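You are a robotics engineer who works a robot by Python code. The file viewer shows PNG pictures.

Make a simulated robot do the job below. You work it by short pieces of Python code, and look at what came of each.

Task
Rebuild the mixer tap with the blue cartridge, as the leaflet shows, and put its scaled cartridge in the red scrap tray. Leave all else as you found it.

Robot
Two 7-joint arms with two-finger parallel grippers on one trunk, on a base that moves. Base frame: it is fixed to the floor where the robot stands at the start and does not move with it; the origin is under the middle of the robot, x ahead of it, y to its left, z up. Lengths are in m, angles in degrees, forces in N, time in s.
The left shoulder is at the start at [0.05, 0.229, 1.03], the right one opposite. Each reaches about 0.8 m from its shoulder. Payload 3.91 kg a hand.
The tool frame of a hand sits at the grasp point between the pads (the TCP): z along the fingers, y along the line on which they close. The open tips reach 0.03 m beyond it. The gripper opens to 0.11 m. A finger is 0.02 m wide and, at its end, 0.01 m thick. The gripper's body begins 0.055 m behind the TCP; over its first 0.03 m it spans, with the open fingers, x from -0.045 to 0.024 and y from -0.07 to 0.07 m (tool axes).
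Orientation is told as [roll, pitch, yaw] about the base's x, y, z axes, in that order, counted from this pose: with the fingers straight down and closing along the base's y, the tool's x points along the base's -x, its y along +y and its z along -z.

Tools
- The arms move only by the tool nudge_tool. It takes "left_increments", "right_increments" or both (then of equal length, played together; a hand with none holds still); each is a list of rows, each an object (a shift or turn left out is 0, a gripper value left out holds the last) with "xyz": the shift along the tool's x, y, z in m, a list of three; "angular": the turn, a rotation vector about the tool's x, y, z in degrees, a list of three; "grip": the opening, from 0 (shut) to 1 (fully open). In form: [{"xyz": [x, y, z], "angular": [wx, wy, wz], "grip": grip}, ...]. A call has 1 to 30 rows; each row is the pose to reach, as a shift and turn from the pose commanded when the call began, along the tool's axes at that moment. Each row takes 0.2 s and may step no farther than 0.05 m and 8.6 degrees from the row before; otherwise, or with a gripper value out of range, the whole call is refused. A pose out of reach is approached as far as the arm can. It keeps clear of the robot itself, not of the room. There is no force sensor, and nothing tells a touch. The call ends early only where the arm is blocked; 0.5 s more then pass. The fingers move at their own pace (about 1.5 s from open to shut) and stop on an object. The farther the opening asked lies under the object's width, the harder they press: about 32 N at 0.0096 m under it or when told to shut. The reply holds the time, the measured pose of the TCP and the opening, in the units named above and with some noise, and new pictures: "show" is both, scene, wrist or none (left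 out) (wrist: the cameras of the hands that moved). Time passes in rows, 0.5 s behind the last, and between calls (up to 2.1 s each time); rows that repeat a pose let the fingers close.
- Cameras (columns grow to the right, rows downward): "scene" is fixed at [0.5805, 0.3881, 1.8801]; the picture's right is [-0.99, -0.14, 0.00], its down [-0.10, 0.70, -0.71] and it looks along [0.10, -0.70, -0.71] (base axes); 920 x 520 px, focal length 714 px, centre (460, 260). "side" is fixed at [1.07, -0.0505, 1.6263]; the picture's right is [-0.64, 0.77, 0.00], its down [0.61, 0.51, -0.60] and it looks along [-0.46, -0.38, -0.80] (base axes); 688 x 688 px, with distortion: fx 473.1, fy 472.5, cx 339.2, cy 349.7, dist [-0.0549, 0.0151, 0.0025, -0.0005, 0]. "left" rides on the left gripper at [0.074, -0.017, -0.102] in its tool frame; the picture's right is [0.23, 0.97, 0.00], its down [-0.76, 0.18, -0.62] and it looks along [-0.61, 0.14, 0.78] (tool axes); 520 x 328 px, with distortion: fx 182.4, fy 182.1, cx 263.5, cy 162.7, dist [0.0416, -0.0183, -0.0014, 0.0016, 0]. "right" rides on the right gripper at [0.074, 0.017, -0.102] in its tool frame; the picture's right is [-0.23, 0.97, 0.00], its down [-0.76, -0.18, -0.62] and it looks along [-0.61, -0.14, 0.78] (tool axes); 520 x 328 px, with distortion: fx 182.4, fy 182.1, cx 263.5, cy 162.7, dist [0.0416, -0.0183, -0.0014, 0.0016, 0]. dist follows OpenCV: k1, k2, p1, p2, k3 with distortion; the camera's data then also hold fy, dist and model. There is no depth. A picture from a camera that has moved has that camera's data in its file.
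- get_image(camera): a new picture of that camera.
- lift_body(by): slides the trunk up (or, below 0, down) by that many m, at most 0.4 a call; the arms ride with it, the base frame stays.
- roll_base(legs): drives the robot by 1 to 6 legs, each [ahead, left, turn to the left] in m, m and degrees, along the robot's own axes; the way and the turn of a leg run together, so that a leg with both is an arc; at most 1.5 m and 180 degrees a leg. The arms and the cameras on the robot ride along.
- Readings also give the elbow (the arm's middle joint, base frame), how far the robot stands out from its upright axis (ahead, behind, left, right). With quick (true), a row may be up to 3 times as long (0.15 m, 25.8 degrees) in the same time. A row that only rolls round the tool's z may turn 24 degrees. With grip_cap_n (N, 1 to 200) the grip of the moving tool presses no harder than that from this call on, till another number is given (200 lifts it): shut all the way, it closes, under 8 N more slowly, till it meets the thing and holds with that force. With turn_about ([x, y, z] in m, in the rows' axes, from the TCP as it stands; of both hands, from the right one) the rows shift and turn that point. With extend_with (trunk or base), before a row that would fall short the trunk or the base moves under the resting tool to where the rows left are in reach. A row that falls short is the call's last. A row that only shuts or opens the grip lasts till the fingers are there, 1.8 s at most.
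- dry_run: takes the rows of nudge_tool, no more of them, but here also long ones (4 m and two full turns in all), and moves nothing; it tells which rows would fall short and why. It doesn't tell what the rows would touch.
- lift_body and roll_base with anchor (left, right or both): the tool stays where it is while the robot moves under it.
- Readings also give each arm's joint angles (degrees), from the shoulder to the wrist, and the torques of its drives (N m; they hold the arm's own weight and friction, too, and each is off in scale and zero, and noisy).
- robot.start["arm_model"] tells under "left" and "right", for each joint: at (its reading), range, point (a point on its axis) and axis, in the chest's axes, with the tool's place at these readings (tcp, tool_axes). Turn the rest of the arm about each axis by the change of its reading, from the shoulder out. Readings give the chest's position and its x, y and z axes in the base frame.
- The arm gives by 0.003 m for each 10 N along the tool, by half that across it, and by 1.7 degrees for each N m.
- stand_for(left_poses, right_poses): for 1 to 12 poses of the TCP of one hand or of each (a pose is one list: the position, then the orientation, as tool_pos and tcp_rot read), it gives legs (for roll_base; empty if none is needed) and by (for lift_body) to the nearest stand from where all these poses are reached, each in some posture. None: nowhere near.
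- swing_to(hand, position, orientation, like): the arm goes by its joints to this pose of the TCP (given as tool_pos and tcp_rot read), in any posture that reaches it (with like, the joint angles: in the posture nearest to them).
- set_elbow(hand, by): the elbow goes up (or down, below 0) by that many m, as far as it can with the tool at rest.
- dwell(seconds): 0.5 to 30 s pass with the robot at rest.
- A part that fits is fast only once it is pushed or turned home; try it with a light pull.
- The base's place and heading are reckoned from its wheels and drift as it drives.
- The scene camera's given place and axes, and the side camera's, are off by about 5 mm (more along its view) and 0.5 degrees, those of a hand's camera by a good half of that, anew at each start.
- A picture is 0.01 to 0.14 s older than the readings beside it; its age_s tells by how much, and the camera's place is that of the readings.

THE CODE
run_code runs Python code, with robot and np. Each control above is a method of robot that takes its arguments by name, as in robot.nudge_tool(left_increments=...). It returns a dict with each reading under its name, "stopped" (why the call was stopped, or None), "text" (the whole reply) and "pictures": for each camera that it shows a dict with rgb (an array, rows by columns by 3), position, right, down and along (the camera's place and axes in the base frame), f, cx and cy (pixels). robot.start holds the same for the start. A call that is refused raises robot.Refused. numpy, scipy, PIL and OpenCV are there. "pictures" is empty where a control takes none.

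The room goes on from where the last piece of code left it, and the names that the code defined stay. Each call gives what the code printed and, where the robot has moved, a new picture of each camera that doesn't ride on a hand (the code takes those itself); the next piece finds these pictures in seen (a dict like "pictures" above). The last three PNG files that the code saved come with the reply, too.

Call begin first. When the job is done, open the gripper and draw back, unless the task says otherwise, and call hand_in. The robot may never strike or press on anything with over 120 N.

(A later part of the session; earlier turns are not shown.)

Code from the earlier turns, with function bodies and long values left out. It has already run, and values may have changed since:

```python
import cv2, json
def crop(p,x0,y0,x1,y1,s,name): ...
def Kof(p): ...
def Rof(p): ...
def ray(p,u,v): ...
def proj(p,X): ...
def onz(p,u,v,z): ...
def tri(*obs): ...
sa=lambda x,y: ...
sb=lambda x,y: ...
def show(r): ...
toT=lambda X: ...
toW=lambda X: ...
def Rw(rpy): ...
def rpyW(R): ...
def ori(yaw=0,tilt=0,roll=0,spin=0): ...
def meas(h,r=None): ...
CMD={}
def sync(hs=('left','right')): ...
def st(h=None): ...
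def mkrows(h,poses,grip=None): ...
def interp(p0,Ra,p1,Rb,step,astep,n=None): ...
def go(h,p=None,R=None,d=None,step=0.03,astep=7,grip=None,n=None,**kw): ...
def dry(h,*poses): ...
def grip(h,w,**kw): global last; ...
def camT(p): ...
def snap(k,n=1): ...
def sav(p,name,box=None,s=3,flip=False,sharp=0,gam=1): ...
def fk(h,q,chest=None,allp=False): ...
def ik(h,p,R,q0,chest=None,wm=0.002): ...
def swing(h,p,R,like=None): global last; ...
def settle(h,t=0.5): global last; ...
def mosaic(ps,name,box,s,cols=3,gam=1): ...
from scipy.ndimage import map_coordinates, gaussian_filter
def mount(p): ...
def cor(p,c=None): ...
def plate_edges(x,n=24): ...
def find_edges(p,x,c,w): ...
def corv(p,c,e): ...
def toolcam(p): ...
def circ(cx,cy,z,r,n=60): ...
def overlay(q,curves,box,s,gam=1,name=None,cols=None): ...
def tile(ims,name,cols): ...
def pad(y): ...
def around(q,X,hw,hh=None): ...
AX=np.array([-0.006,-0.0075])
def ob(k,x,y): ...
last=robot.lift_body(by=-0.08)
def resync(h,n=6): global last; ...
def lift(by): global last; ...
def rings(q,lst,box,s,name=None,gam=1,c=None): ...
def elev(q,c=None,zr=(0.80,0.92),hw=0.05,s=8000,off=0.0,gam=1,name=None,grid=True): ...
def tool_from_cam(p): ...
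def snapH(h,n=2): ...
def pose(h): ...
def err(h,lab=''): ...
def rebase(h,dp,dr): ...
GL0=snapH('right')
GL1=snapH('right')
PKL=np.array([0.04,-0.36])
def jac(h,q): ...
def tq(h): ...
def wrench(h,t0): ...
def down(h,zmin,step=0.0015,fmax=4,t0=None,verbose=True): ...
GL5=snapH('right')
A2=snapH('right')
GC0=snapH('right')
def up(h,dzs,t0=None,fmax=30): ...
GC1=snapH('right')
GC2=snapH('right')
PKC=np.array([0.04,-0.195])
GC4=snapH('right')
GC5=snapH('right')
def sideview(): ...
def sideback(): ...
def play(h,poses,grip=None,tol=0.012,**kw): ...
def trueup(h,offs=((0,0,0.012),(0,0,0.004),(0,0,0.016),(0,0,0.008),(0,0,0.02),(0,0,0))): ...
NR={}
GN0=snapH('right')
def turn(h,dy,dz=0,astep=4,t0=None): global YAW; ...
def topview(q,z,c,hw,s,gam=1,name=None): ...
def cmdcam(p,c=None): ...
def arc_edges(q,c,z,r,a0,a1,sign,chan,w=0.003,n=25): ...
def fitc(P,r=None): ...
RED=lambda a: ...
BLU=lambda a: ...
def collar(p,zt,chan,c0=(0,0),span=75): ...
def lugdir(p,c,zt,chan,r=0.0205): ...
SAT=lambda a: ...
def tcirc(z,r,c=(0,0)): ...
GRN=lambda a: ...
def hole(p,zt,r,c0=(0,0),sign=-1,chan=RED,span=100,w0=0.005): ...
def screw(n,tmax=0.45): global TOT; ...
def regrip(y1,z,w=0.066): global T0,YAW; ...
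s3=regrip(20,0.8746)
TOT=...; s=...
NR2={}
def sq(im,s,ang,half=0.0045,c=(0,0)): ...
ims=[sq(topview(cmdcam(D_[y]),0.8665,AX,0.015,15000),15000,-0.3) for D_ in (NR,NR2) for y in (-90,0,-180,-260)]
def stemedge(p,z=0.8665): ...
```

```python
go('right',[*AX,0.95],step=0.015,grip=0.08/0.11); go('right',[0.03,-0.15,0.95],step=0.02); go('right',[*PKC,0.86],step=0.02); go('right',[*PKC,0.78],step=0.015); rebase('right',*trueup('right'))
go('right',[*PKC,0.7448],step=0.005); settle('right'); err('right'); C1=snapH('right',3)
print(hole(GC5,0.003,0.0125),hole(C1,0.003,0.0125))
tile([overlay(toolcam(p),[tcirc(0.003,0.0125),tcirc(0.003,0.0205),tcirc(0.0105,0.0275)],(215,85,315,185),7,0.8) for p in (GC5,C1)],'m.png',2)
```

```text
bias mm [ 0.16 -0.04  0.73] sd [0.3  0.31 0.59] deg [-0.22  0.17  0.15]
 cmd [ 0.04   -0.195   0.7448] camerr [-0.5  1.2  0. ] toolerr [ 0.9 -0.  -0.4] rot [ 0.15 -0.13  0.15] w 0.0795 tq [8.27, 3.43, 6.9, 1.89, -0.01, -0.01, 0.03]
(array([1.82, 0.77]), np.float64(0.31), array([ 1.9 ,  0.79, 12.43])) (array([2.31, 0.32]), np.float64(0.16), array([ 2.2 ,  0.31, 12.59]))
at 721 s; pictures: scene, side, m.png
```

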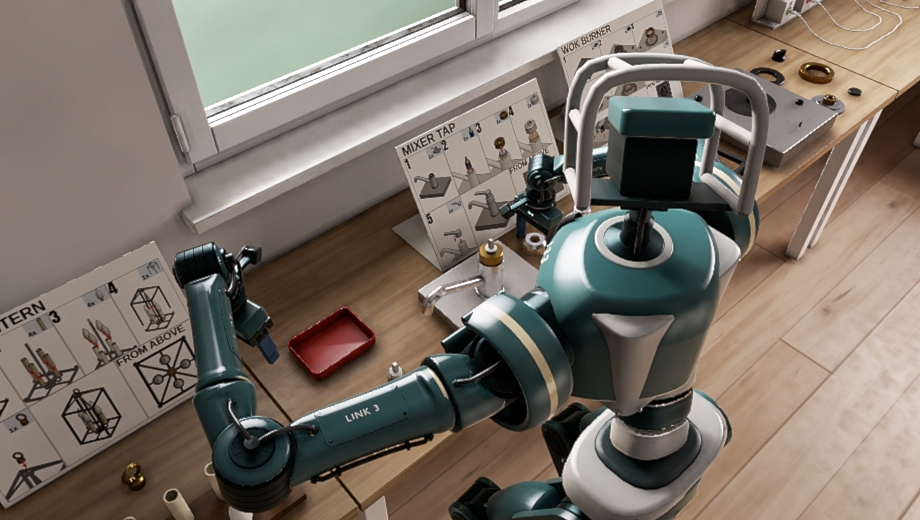

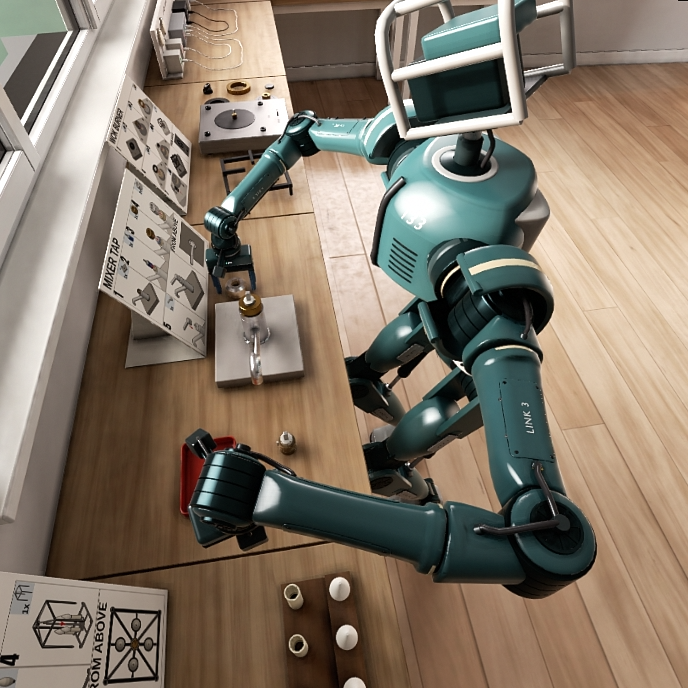

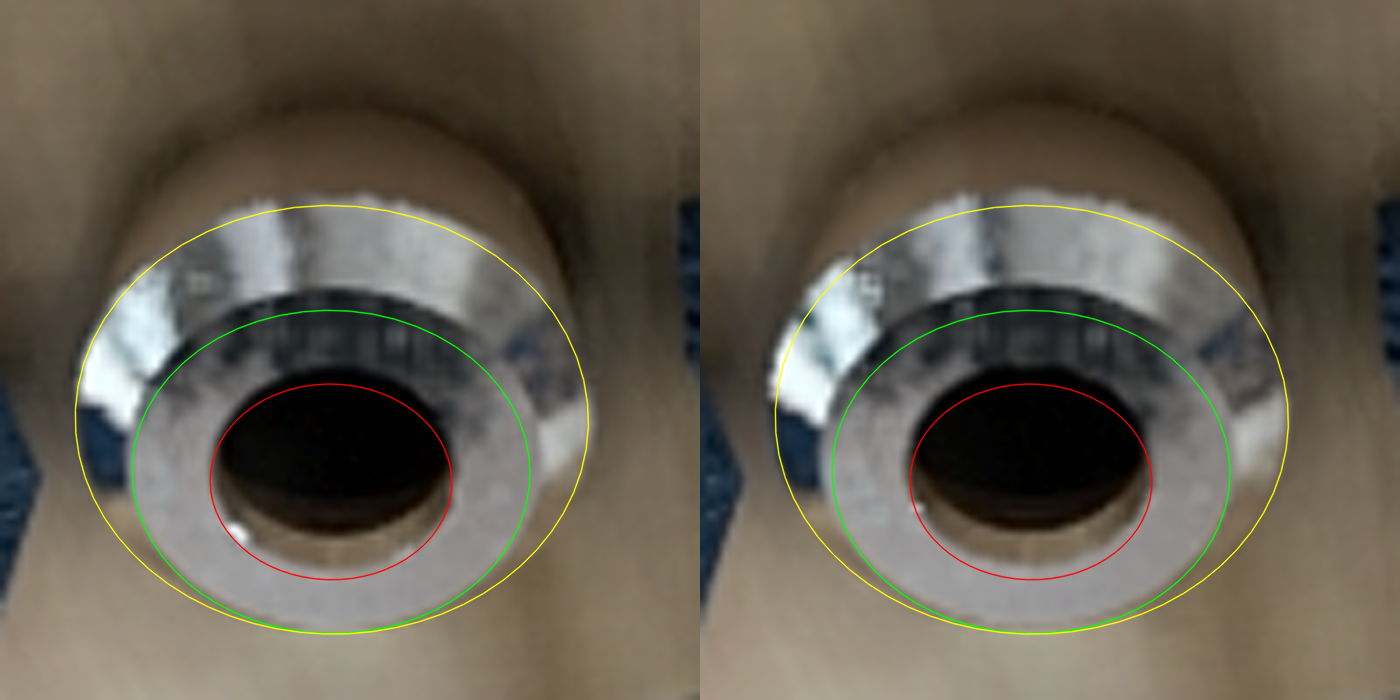

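```python
go('right',d=[0,0.0003,0],n=1); grip('right',0.062); grip('right',0); settle('right'); C2=snapH('right',3); print(last['right_width'],hole(C2,0.003,0.0125),hole(GC4,0.003,0.0125))
go('right',d=[0,0,0.05],step=0.01); go('right',[*PKC,0.86],step=0.02); go('right',[0.03,-0.15,0.955],step=0.02); go('right',[*AX,0.955],step=0.02); go('right',[*AX,0.93],step=0.008)
rebase('right',*trueup('right')); C3=snapH('right',3); err('right')
go('right',[*AX,0.905],step=0.004); settle('right'); C4=snapH('right',3); err('right')
tile([rings(cmdcam(p),[(0.84,0.0275),(0.86,0.0243)],(215,70,315,180),5,gam=0.8) for p in (GC2,C3,GC1,C4)],'m.png',2)
```

```text
0.0539 (array([2.37, 0.68]), np.float64(0.2), array([ 2.55,  0.7 , 12.35])) (array([1.82, 0.74]), np.float64(0.11), array([ 1.88,  0.75, 12.45]))
bias mm [ 0.5  -0.49 -0.01] sd [0.45 0.43 0.44] deg [ 0.13 -0.11  0.09]
 cmd [-0.006  -0.0075  0.93  ] camerr [-0.7  0.3 -0.8] toolerr [-0.3  1.  -0.6] rot [ 0.05 -0.13  0.13] w 0.0539 tq [8.5, -0.07, 7.19, 0.88, -0.1, -0.04, 0.09]
 cmd [-0.006  -0.0075  0.905 ] camerr [-0.9  0.8 -0.9] toolerr [-1.2  0.1 -0.5] rot [ 0.17 -0.2   0.05] w 0.0539 tq [8.77, 0.36, 7.25, 1.1, 0.01, -0.02, 0.0]
at 738 s; pictures: scene, side, m.png
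```

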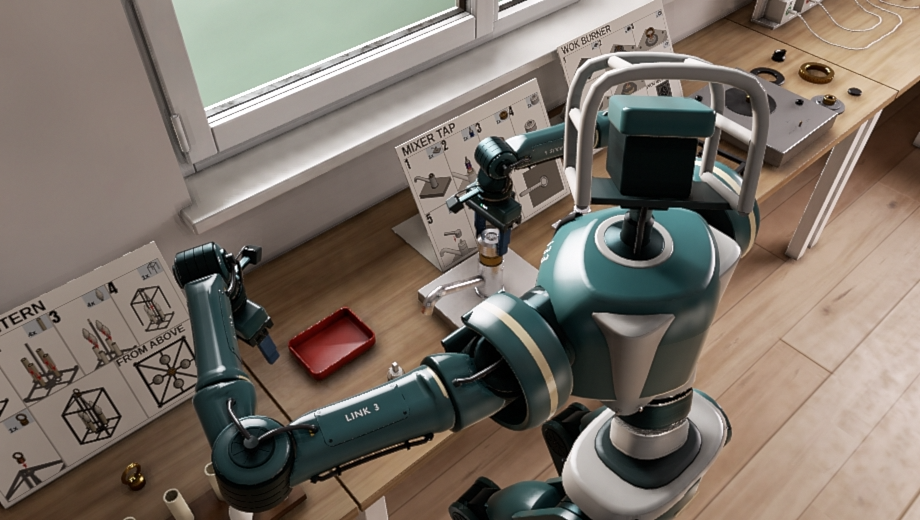

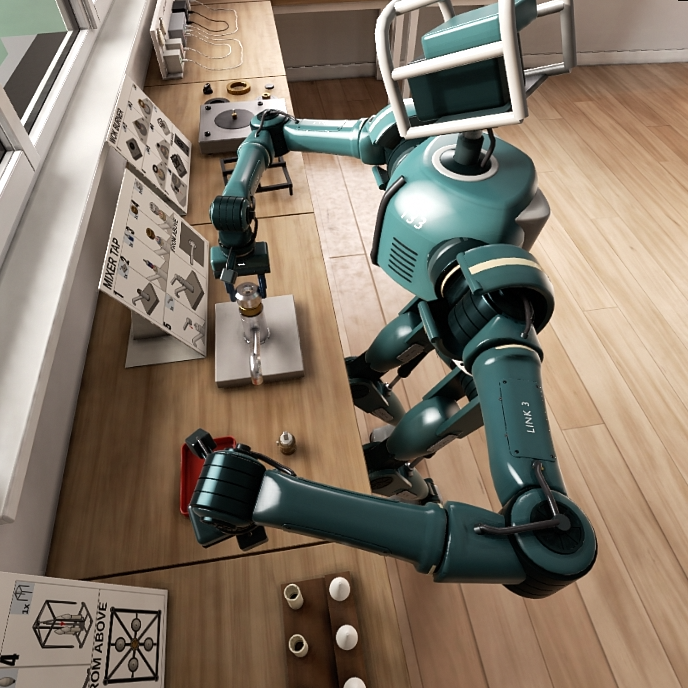

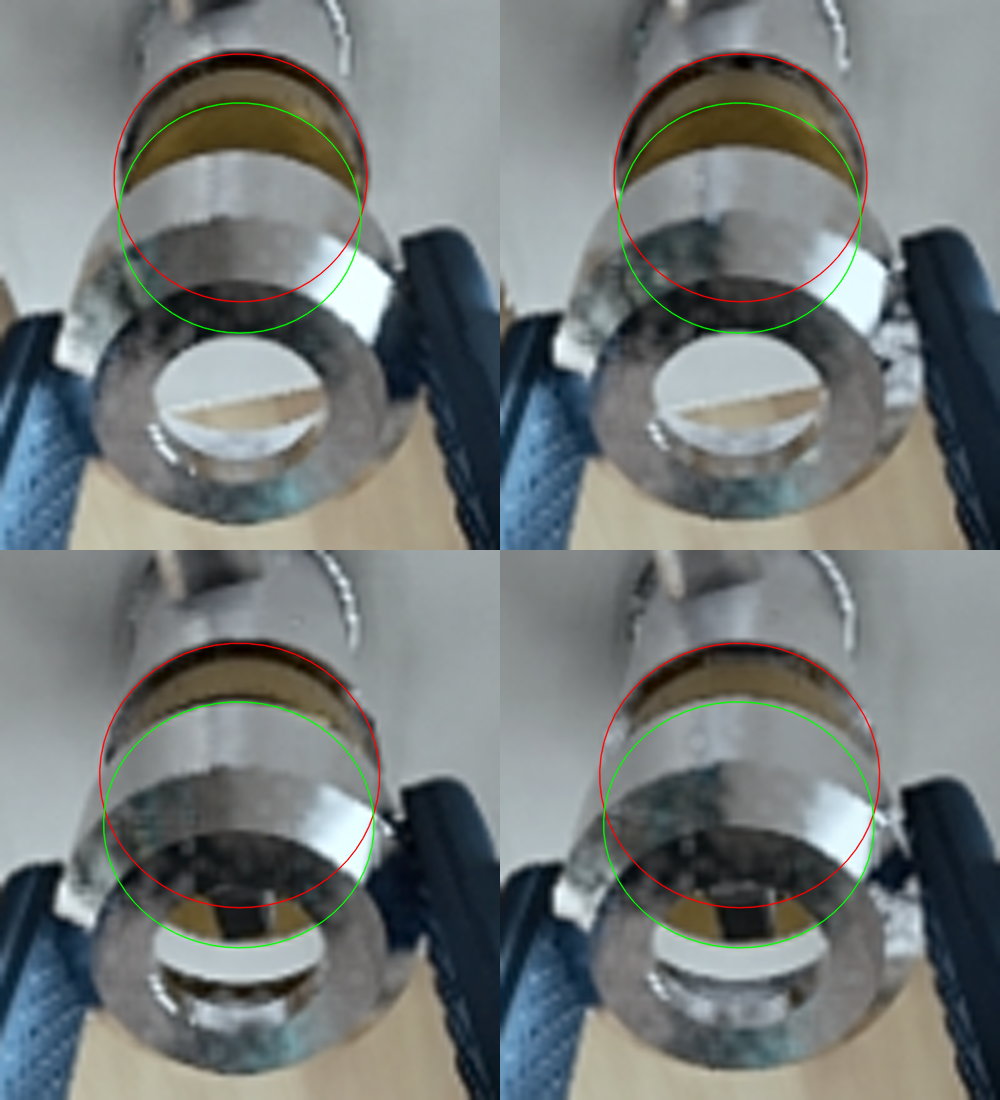

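```python
go('right',d=[0.0002,-0.0007,-0.005],step=0.003); T0=tq('right')
hit=down('right',0.870,step=0.0015,fmax=7,t0=T0); C5=snapH('right',3); print(hit)
mosaic([C5,GC0],'m.png',(215,80,315,185),7,2,0.8)
```

```text
z 0.8985 err [-0.1  0.2  1. ] F [ 1.6 -0.6 -0.7] M [0.13 0.24 0.09]
z 0.8970 err [-0.8  0.2 -0.2] F [ 1.2 -0.4 -0.7] M [0.1  0.22 0.05]
z 0.8955 err [-1.5 -1.   0.1] F [ 1.2 -1.1 -0.7] M [0.23 0.14 0.08]
z 0.8940 err [-1.3 -0.6 -0.2] F [ 1.2 -0.8 -0.8] M [0.15 0.2  0.06]
z 0.8925 err [-1.   1.   0.3] F [ 0.8 -0.8 -0.7] M [0.16 0.12 0.08]
z 0.8910 err [-1.  -0.3  1. ] F [ 0.8 -1.2 -0.3] M [0.25 0.12 0.09]
z 0.8895 err [-0.6 -0.6  0.5] F [ 1.  -1.  -0.7] M [0.21 0.13 0.09]
z 0.8880 err [-1.4 -0.6  0.1] F [ 0.8  0.1 -0.9] M [-0.01  0.11  0.06]
z 0.8865 err [-0.7  0.5  1.6] F [ 0.9 -0.6 -0.5] M [0.11 0.13 0.09]
z 0.8850 err [-1.1 -1.3  0.4] F [ 1.   0.2 -0.7] M [-0.02  0.17  0.06]
z 0.8835 err [-1.7  0.2  0.5] F [ 1.1 -0.1 -0.7] M [0.07 0.17 0.09]
z 0.8820 err [1.  1.  0.9] F [-1.1 -3.  -0.5] M [ 0.6  -0.28  0.05]
z 0.8805 err [0.3 1.  0.5] F [ 0.9 -0.2 -0.6] M [0.07 0.1  0.09]
z 0.8790 err [ 0.   2.1 -1.6] F [ 0.5 -0.2 -0.6] M [0.05 0.07 0.05]
z 0.8775 err [-0.3  0.5 -0.4] F [ 0.6 -0.3 -0.4] M [0.09 0.08 0.05]
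z 0.8760 err [-1.7  0.2  0.4] F [ 1.2 -0.4 -0.2] M [-0.01  0.38  0.09]
z 0.8745 err [-1.2 -0.5 -0.3] F [ 0.4 -0.7 -0.8] M [0.17 0.04 0.07]
z 0.8730 err [-1.1 -0.4  0.1] F [ 0.7 -0.8 -2.1] M [0.28 0.11 0.12]
z 0.8715 err [-1.1 -0.1  1.7] F [ 2.4  0.2 -6.6] M [-0.13  0.25  0.05]
z 0.8700 err [-1.1 -0.1  3.3] F [  3.    1.5 -10.5] M [-0.01  0.14  0.06]
True
at 749 s; pictures: scene, side, m.png
```

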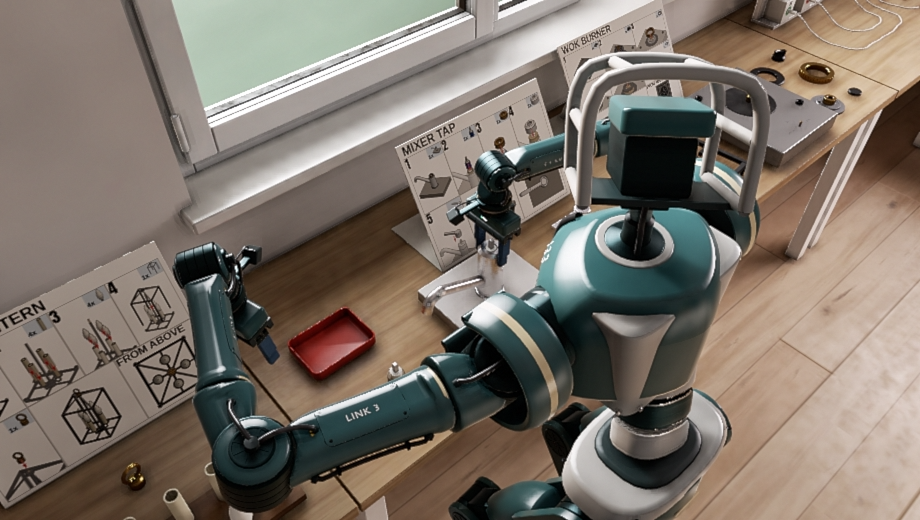

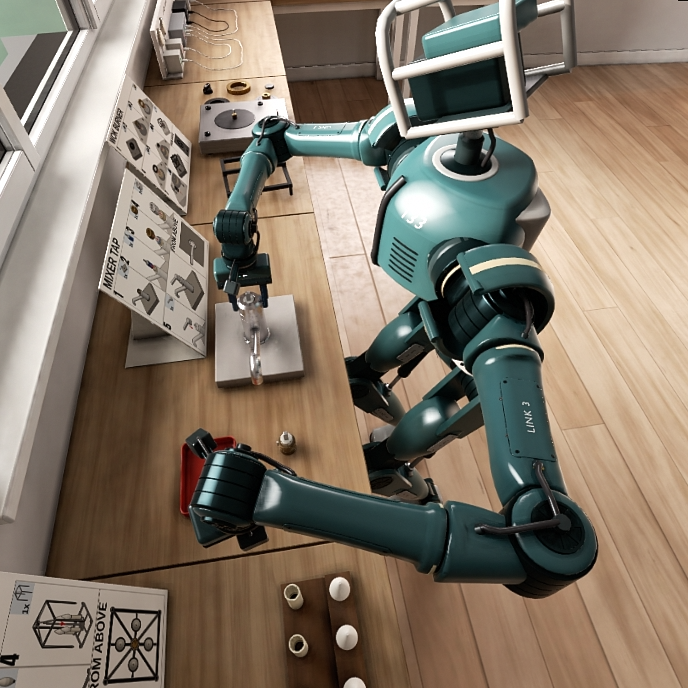

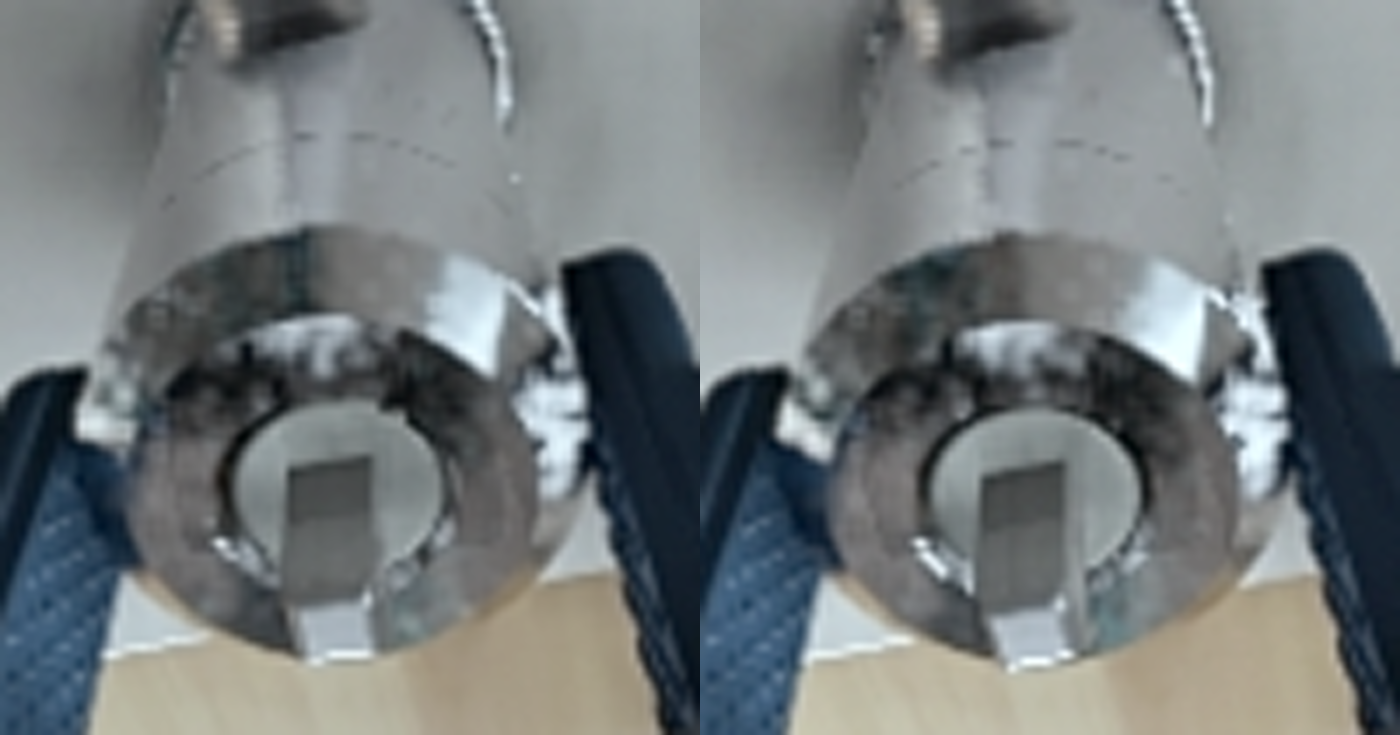

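```python
down('right',0.8665,step=0.0012,fmax=19,t0=T0); settle('right')
go('right',d=[0,0,0.8733-CMD['right'][0][2]],step=0.002); print(wrench('right',T0)[:3]); err('right'); C6=snapH('right',3)
ims=up('right',[0.0007,0.0007],t0=T0,fmax=4)
mosaic([C6]+ims,'m.png',(215,80,315,185),5,3,0.8)
```

```text
z 0.8688 err [-1.1 -0.1  4.5] F [  3.8   1.6 -12.5] M [0.13 0.23 0.13]
z 0.8676 err [-1.1 -0.1  5.7] F [  4.    2.  -14.4] M [0.11 0.15 0.11]
z 0.8665 err [-1.1 -0.1  6.8] F [  4.5   2.3 -16.4] M [0.13 0.17 0.12]
[-2.0732 -3.2809  1.8888]
 cmd [-0.0058 -0.0082  0.8733] camerr [-1.  -0.1 -0. ] toolerr [-0.6 -0.8  0.8] rot [ 0.06 -0.06  0.19] w 0.0539 tq [9.12, 1.01, 7.4, 1.84, 0.22, 0.02, 0.05]
z 0.8740 err [-1.  -0.1 -0.7] F [ 0.4 -1.6 -0.1] M [0.24 0.2  0.05] w 0.0539
z 0.8747 err [-1.  -0.1 -1.4] F [-2.8 -2.5  4.4] M [ 0.2  -0.21 -0.01] w 0.0539
at 753 s; pictures: scene, side, m.png
```

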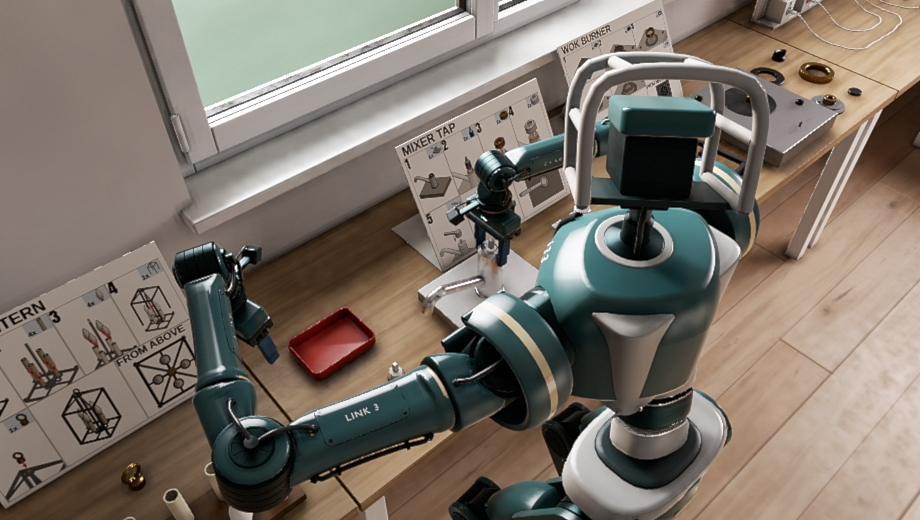

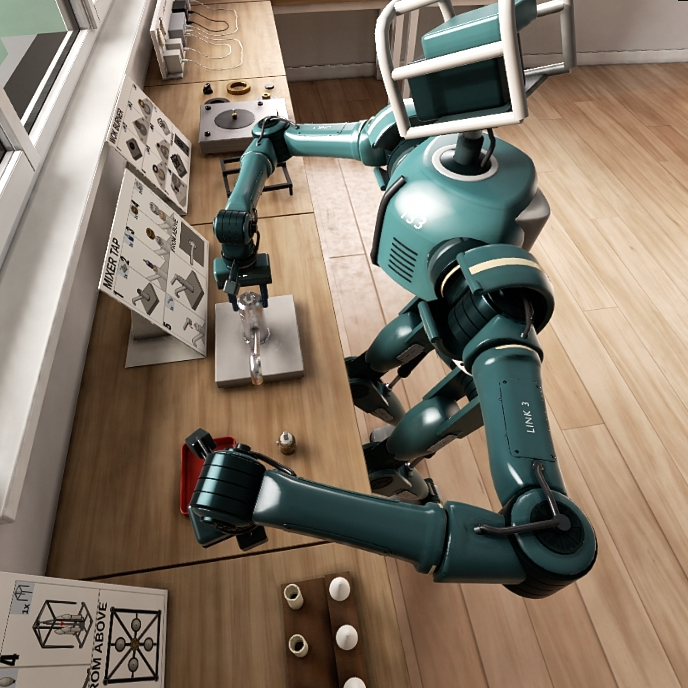

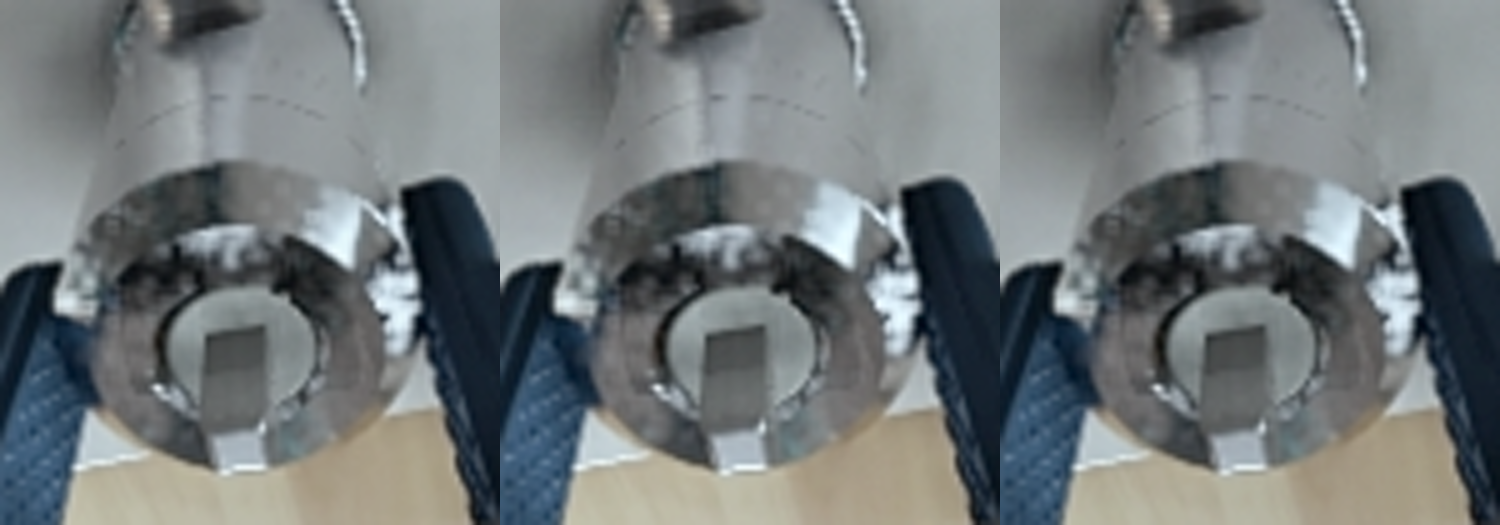

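```python
go('right',d=[0,0,-0.006],step=0.002); go('right',d=[0,0,0.0043],step=0.002); grip('right',0.06); grip('right',0.0807)
go('right',[*AX,0.874],step=0.002); settle('right'); A3=snapH('right',4)
go('right',[*AX,0.95],step=0.015); grip('right',0.07); go('right',[0.03,-0.15,0.95],step=0.02); go('right',[0.04,-0.22,0.87],step=0.02); go('right',[*PKL,0.80],step=0.02); go('right',[*PKL,0.78],step=0.015); rebase('right',*trueup('right'))
go('right',[*PKL,0.7447],step=0.005); settle('right'); err('right'); LV1=snapH('right',3)
tile([rings(cmdcam(p),[(0.871,0.0125),(0.864,0.0275)],(225,100,305,185),8) for p in (A2,A3)],'k.png',2)
tile([overlay(toolcam(p),[tcirc(0.005,0.0175),tcirc(0.008,0.021)],(215,20,315,185),6,0.8) for p in (GL5,LV1)],'m.png',2)
```

```text
bias mm [-1.36 -0.33  0.82] sd [0.46 0.49 0.32] deg [ 0.16 -0.1   0.08]
 cmd [ 0.04   -0.36    0.7447] camerr [ 0.1 -0.3 -1.1] toolerr [ 0.1  0.5 -2. ] rot [-0.23  0.39  0.15] w 0.07 tq [7.74, 6.07, 6.51, 0.39, 0.01, 0.0, 0.03]
at 773 s; pictures: scene, side, k.png, m.png
```

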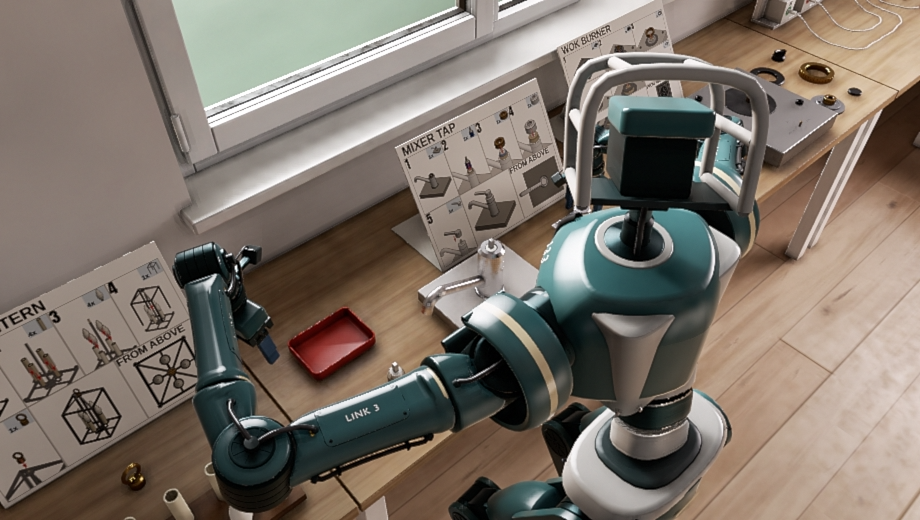

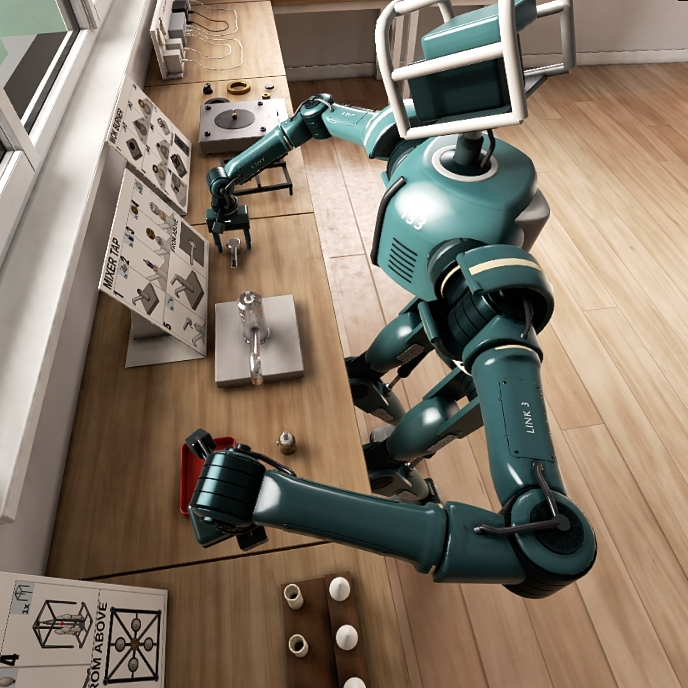

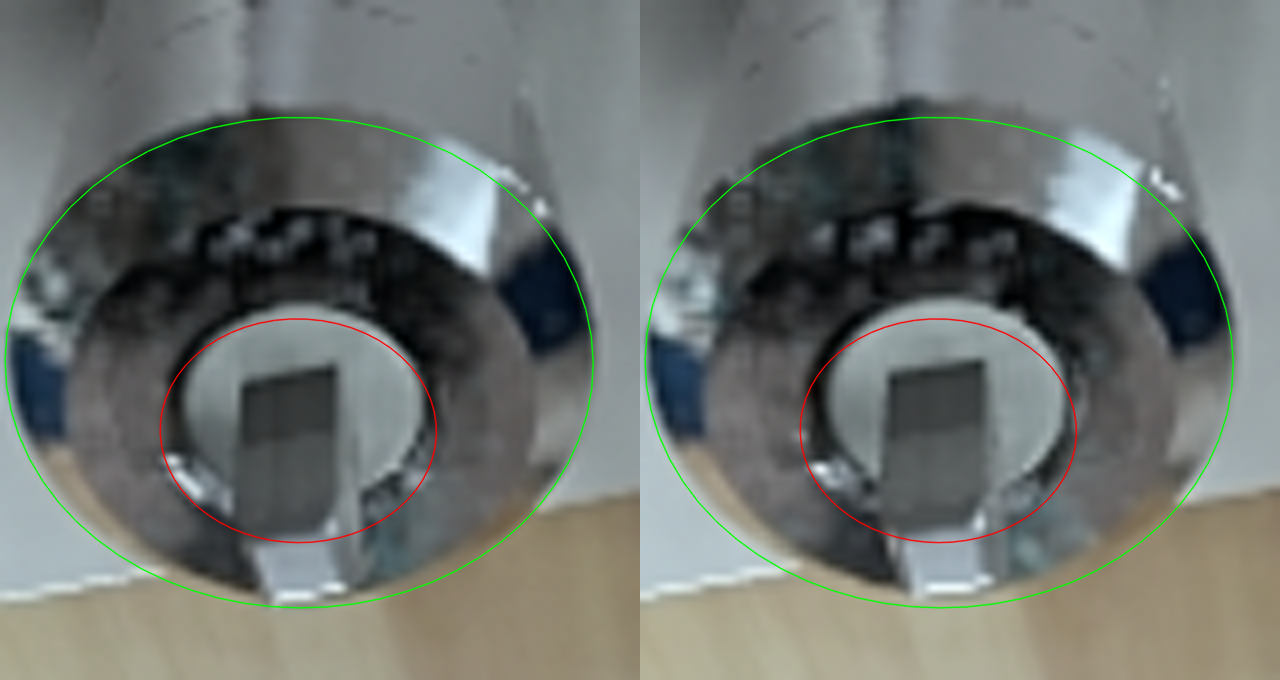

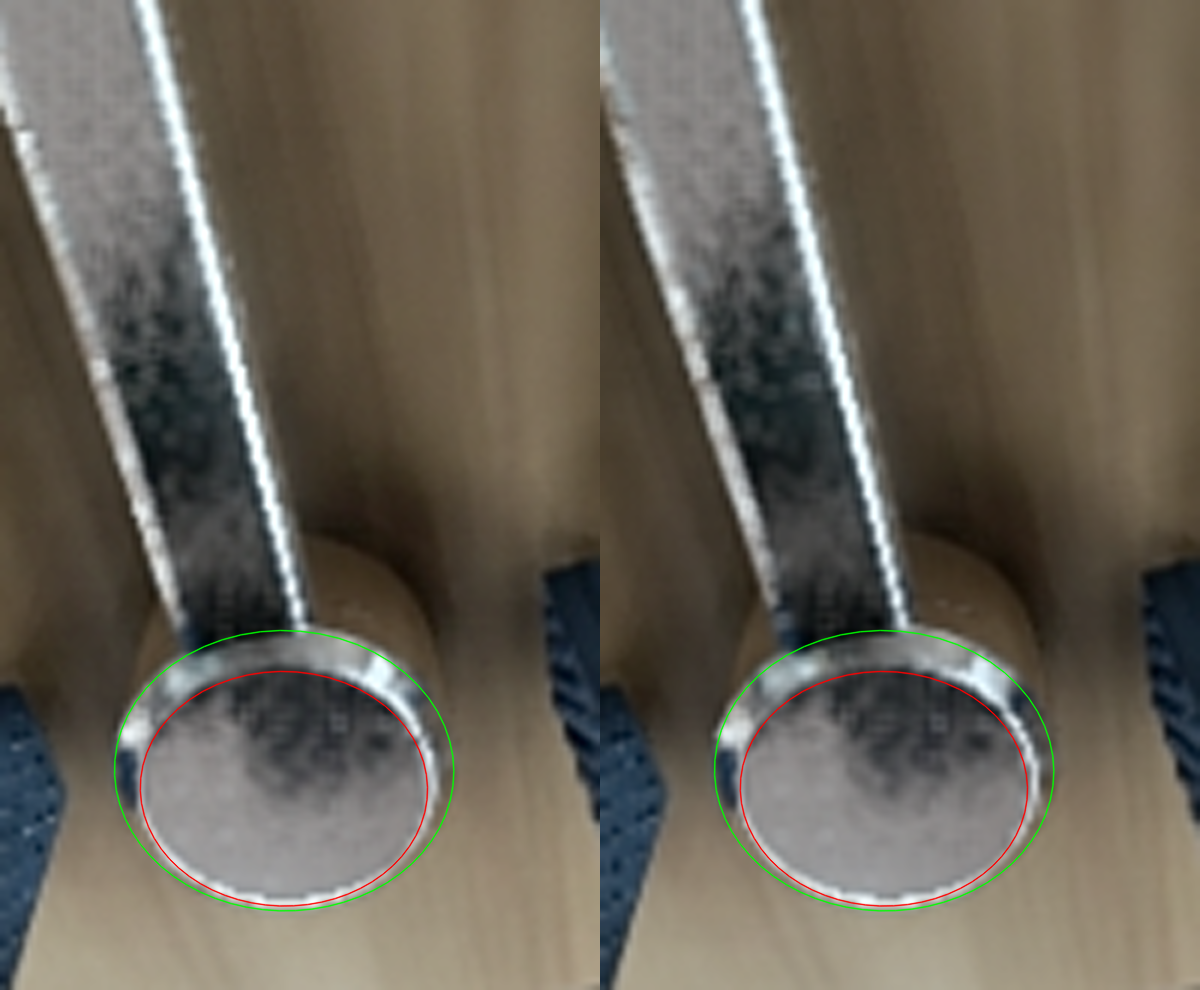

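```python
grip('right',0.048); grip('right',0); settle('right'); LV2=snapH('right',3); print(last['right_width'])
go('right',d=[0,0,0.05],step=0.01); go('right',[0.04,-0.22,0.87],step=0.02); go('right',[0.03,-0.15,0.96],step=0.02); go('right',[*AX,0.96],step=0.02); go('right',[*AX,0.935],step=0.008)
rebase('right',*trueup('right')); settle('right'); LV3=snapH('right',4); err('right')
tile([rings(cmdcam(p),[(0.864,0.0275),(0.871,0.0125)],(215,60,315,180),7,gam=0.8) for p in (GL1,LV3)],'m.png',2)
```

```text
0.0414
bias mm [ 2.23  1.27 -1.43] sd [0.44 0.48 0.55] deg [-0.24  0.24 -0.25]
 cmd [-0.006  -0.0075  0.935 ] camerr [-0.5 -0.1 -0.9] toolerr [ 1.2 -0.5 -0.8] rot [ 0.12 -0.15  0.3 ] w 0.0414 tq [9.07, -0.18, 7.57, 0.62, -0.01, -0.05, 0.06]
at 789 s; pictures: scene, side, m.png
```

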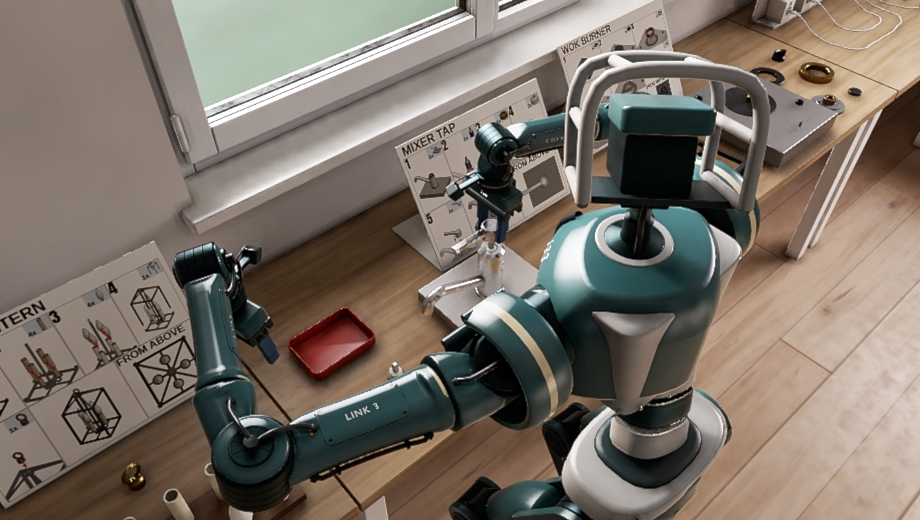

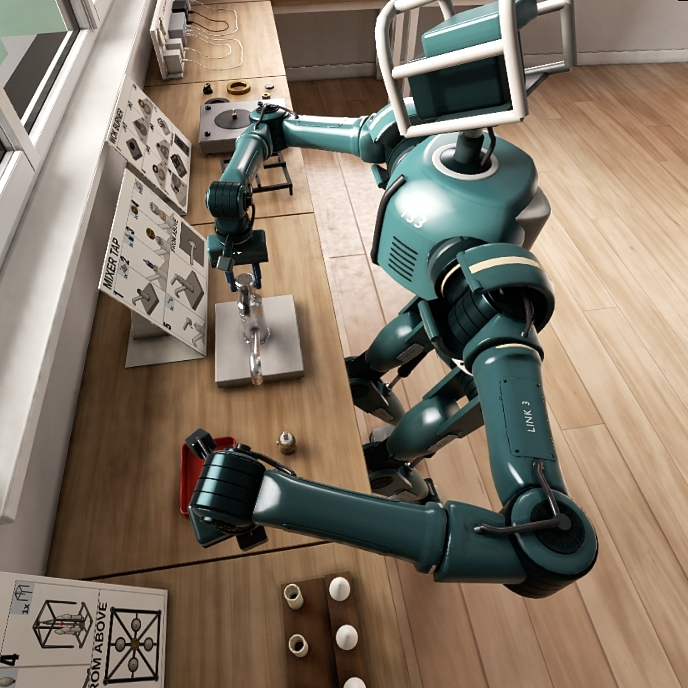

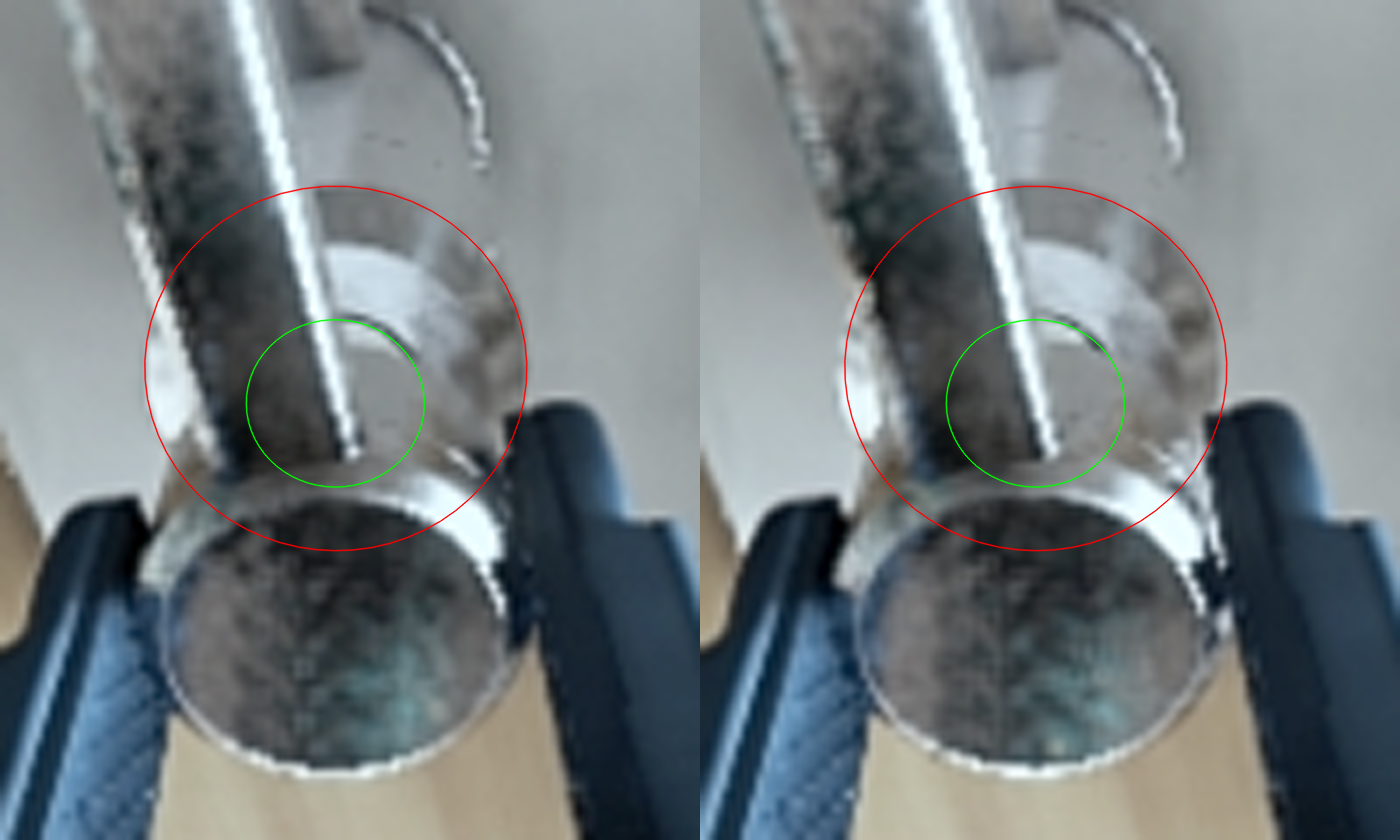

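```python
YAW=-92.4; go('right',[AX[0],AX[1]+0.0002,0.928],ori(YAW),step=0.002); T0=tq('right')
hit=down('right',0.902,step=0.0015,fmax=6,t0=T0); LV4=snapH('right',3); print(hit)
mosaic([LV4,GL0],'m.png',(215,60,315,185),7,2,0.8)
```

```text
z 0.9265 err [-0.4  0.8 -0.6] F [-0.3 -2.   0.7] M [ 0.37 -0.04  0.05]
z 0.9250 err [0.4 0.4 0.9] F [-0.4 -2.3  0.2] M [ 0.44 -0.07  0.02]
z 0.9235 err [-0.4 -0.3  0.7] F [-0.7 -2.6  0.2] M [ 0.48 -0.12  0.01]
z 0.9220 err [-1.4 -0.6 -0.5] F [-0.4 -2.1  0.2] M [ 0.42 -0.05  0.05]
z 0.9205 err [ 0.6 -0.5  0.2] F [-0.4 -1.9  0.3] M [ 0.35 -0.05  0.05]
z 0.9190 err [-0.9 -0.5 -0.4] F [-2.1  1.9 -0.7] M [-0.06 -0.21 -0.02]
z 0.9175 err [ 0.1 -0.6  0.5] F [-0.  -0.4 -0.4] M [0.49 0.17 0.07]
z 0.9160 err [-0.6 -0.7  0.7] F [-0.7 -1.1  0. ] M [ 0.35 -0.08  0.04]
z 0.9145 err [ 0.8 -0.6 -0.9] F [-0.7 -1.7  0.1] M [ 0.33 -0.08  0.03]
z 0.9130 err [-0.4 -0.8 -0.2] F [-0.8 -1.8  0.4] M [ 0.34 -0.08  0.04]
z 0.9115 err [ 0.2 -0.8 -0.8] F [-0.6 -1.6  0.3] M [ 0.3  -0.08  0.02]
z 0.9100 err [ 0.1 -0.6 -0.8] F [-0.8 -2.   0.1] M [ 0.37 -0.1   0.03]
z 0.9085 err [-1.4 -0.8  0.1] F [-1.1 -2.3  0.4] M [ 0.42 -0.15  0.03]
z 0.9070 err [-0.9 -1.   0.8] F [-2.7  0.6 -0.1] M [-0.01 -0.02  0.03]
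z 0.9055 err [ 0.2 -1.8 -0. ] F [-1.7 -0.7 -0. ] M [ 0.18 -0.03  0.07]
z 0.9040 err [-1.2 -0.1  0.5] F [-0.   0.5 -1. ] M [-0.06  0.14  0.08]
z 0.9025 err [ 0.  -0.3  2.6] F [-1.8  3.9 -5.5] M [-0.03 -0.43 -0.09]
z 0.9020 err [ 0.  -0.3  3.1] F [ 0.8  5.5 -8.6] M [-0.01 -0.02  0.03]
True
at 799 s; pictures: scene, side, m.png
```

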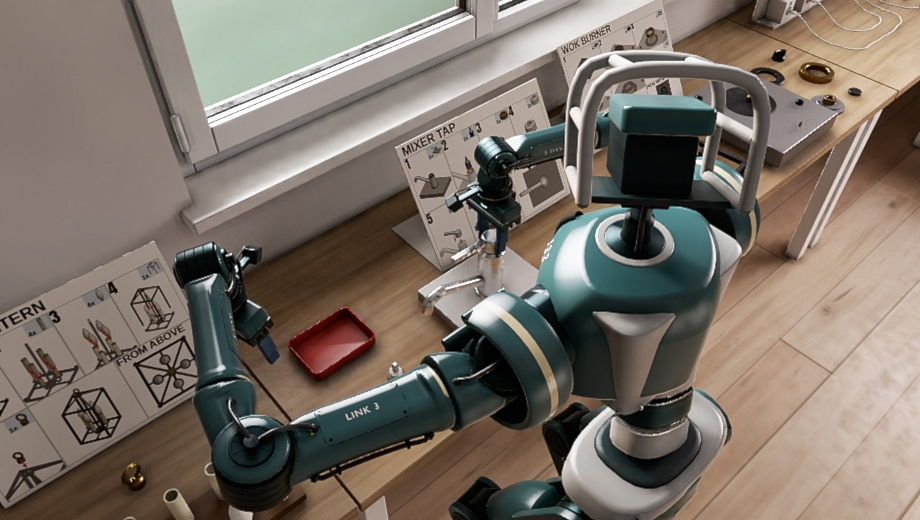

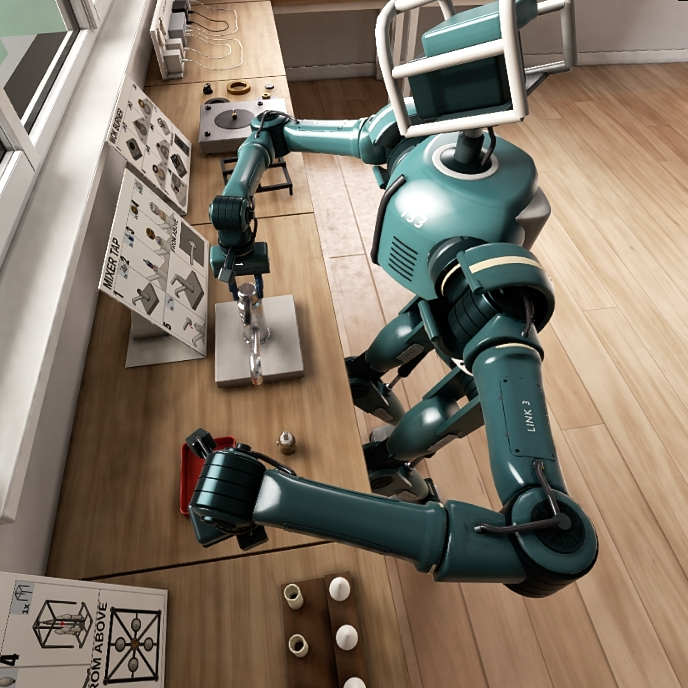

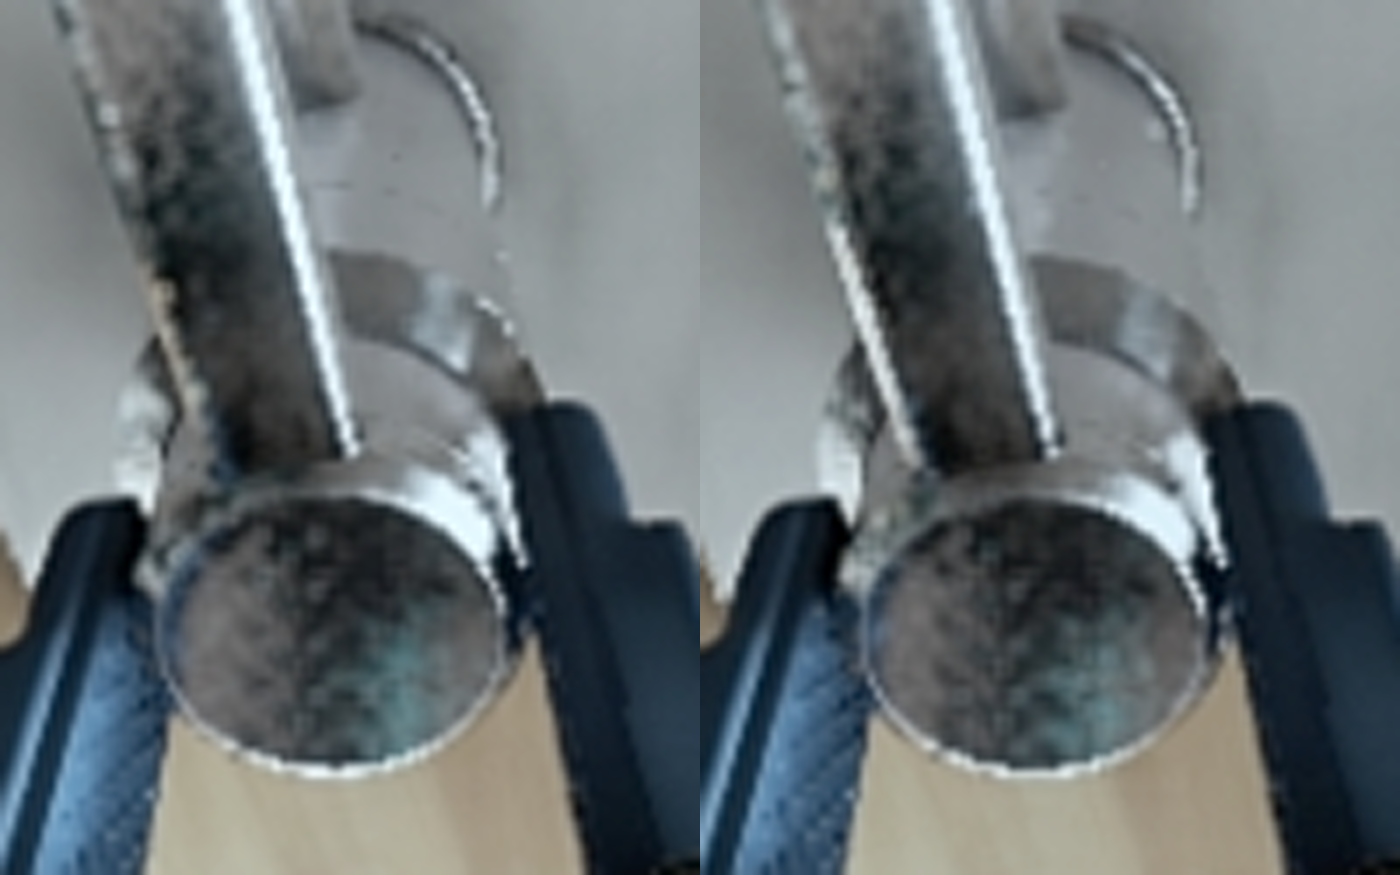

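```python
down('right',0.896,step=0.0015,fmax=25,t0=T0); settle('right')
go('right',d=[0,0,0.9048-CMD['right'][0][2]],step=0.002); print(wrench('right',T0)[:3]); err('right'); LV5=snapH('right',3)
ims=up('right',[0.001,0.001,0.0008],t0=T0,fmax=8)
mosaic([LV5,ims[-1],GL0],'m.png',(215,60,315,185),5,3,0.8)
```

```text
z 0.9005 err [ 0.1 -0.3  4.6] F [  0.1   4.1 -10.7] M [ 0.42 -0.23  0.06]
z 0.8990 err [-0.  -0.2  6.1] F [  0.1   4.6 -14.6] M [ 0.42 -0.43 -0.03]
z 0.8975 err [-0.7 -2.2  7.2] F [  0.3   5.5 -18.7] M [ 0.44 -0.58 -0.03]
z 0.8960 err [-0.7 -2.1  8.7] F [  2.2   6.  -21. ] M [ 0.43 -0.28  0.01]
[ 2.3849  2.8542 -2.1052]
 cmd [-0.006  -0.0073  0.9048] camerr [-0.8 -2.1 -0.2] toolerr [-0.5 -0.9 -0.4] rot [-0.05 -0.26  0.04] w 0.0414 tq [8.77, -0.8, 7.15, 0.27, -0.28, -0.71, 0.02]
z 0.9058 err [-0.8 -2.1 -1.1] F [-0.4  0.4  0.9] M [ 0.25 -0.24  0.01] w 0.0414
z 0.9068 err [-0.8 -2.1 -2.1] F [-2.5 -1.7  6.5] M [ 0.04 -0.25  0.  ] w 0.0414
z 0.9076 err [-0.8 -2.1 -3. ] F [2.2 1.  8.2] M [0.03 0.26 0.09] w 0.0414
at 803 s; pictures: scene, side, m.png
```

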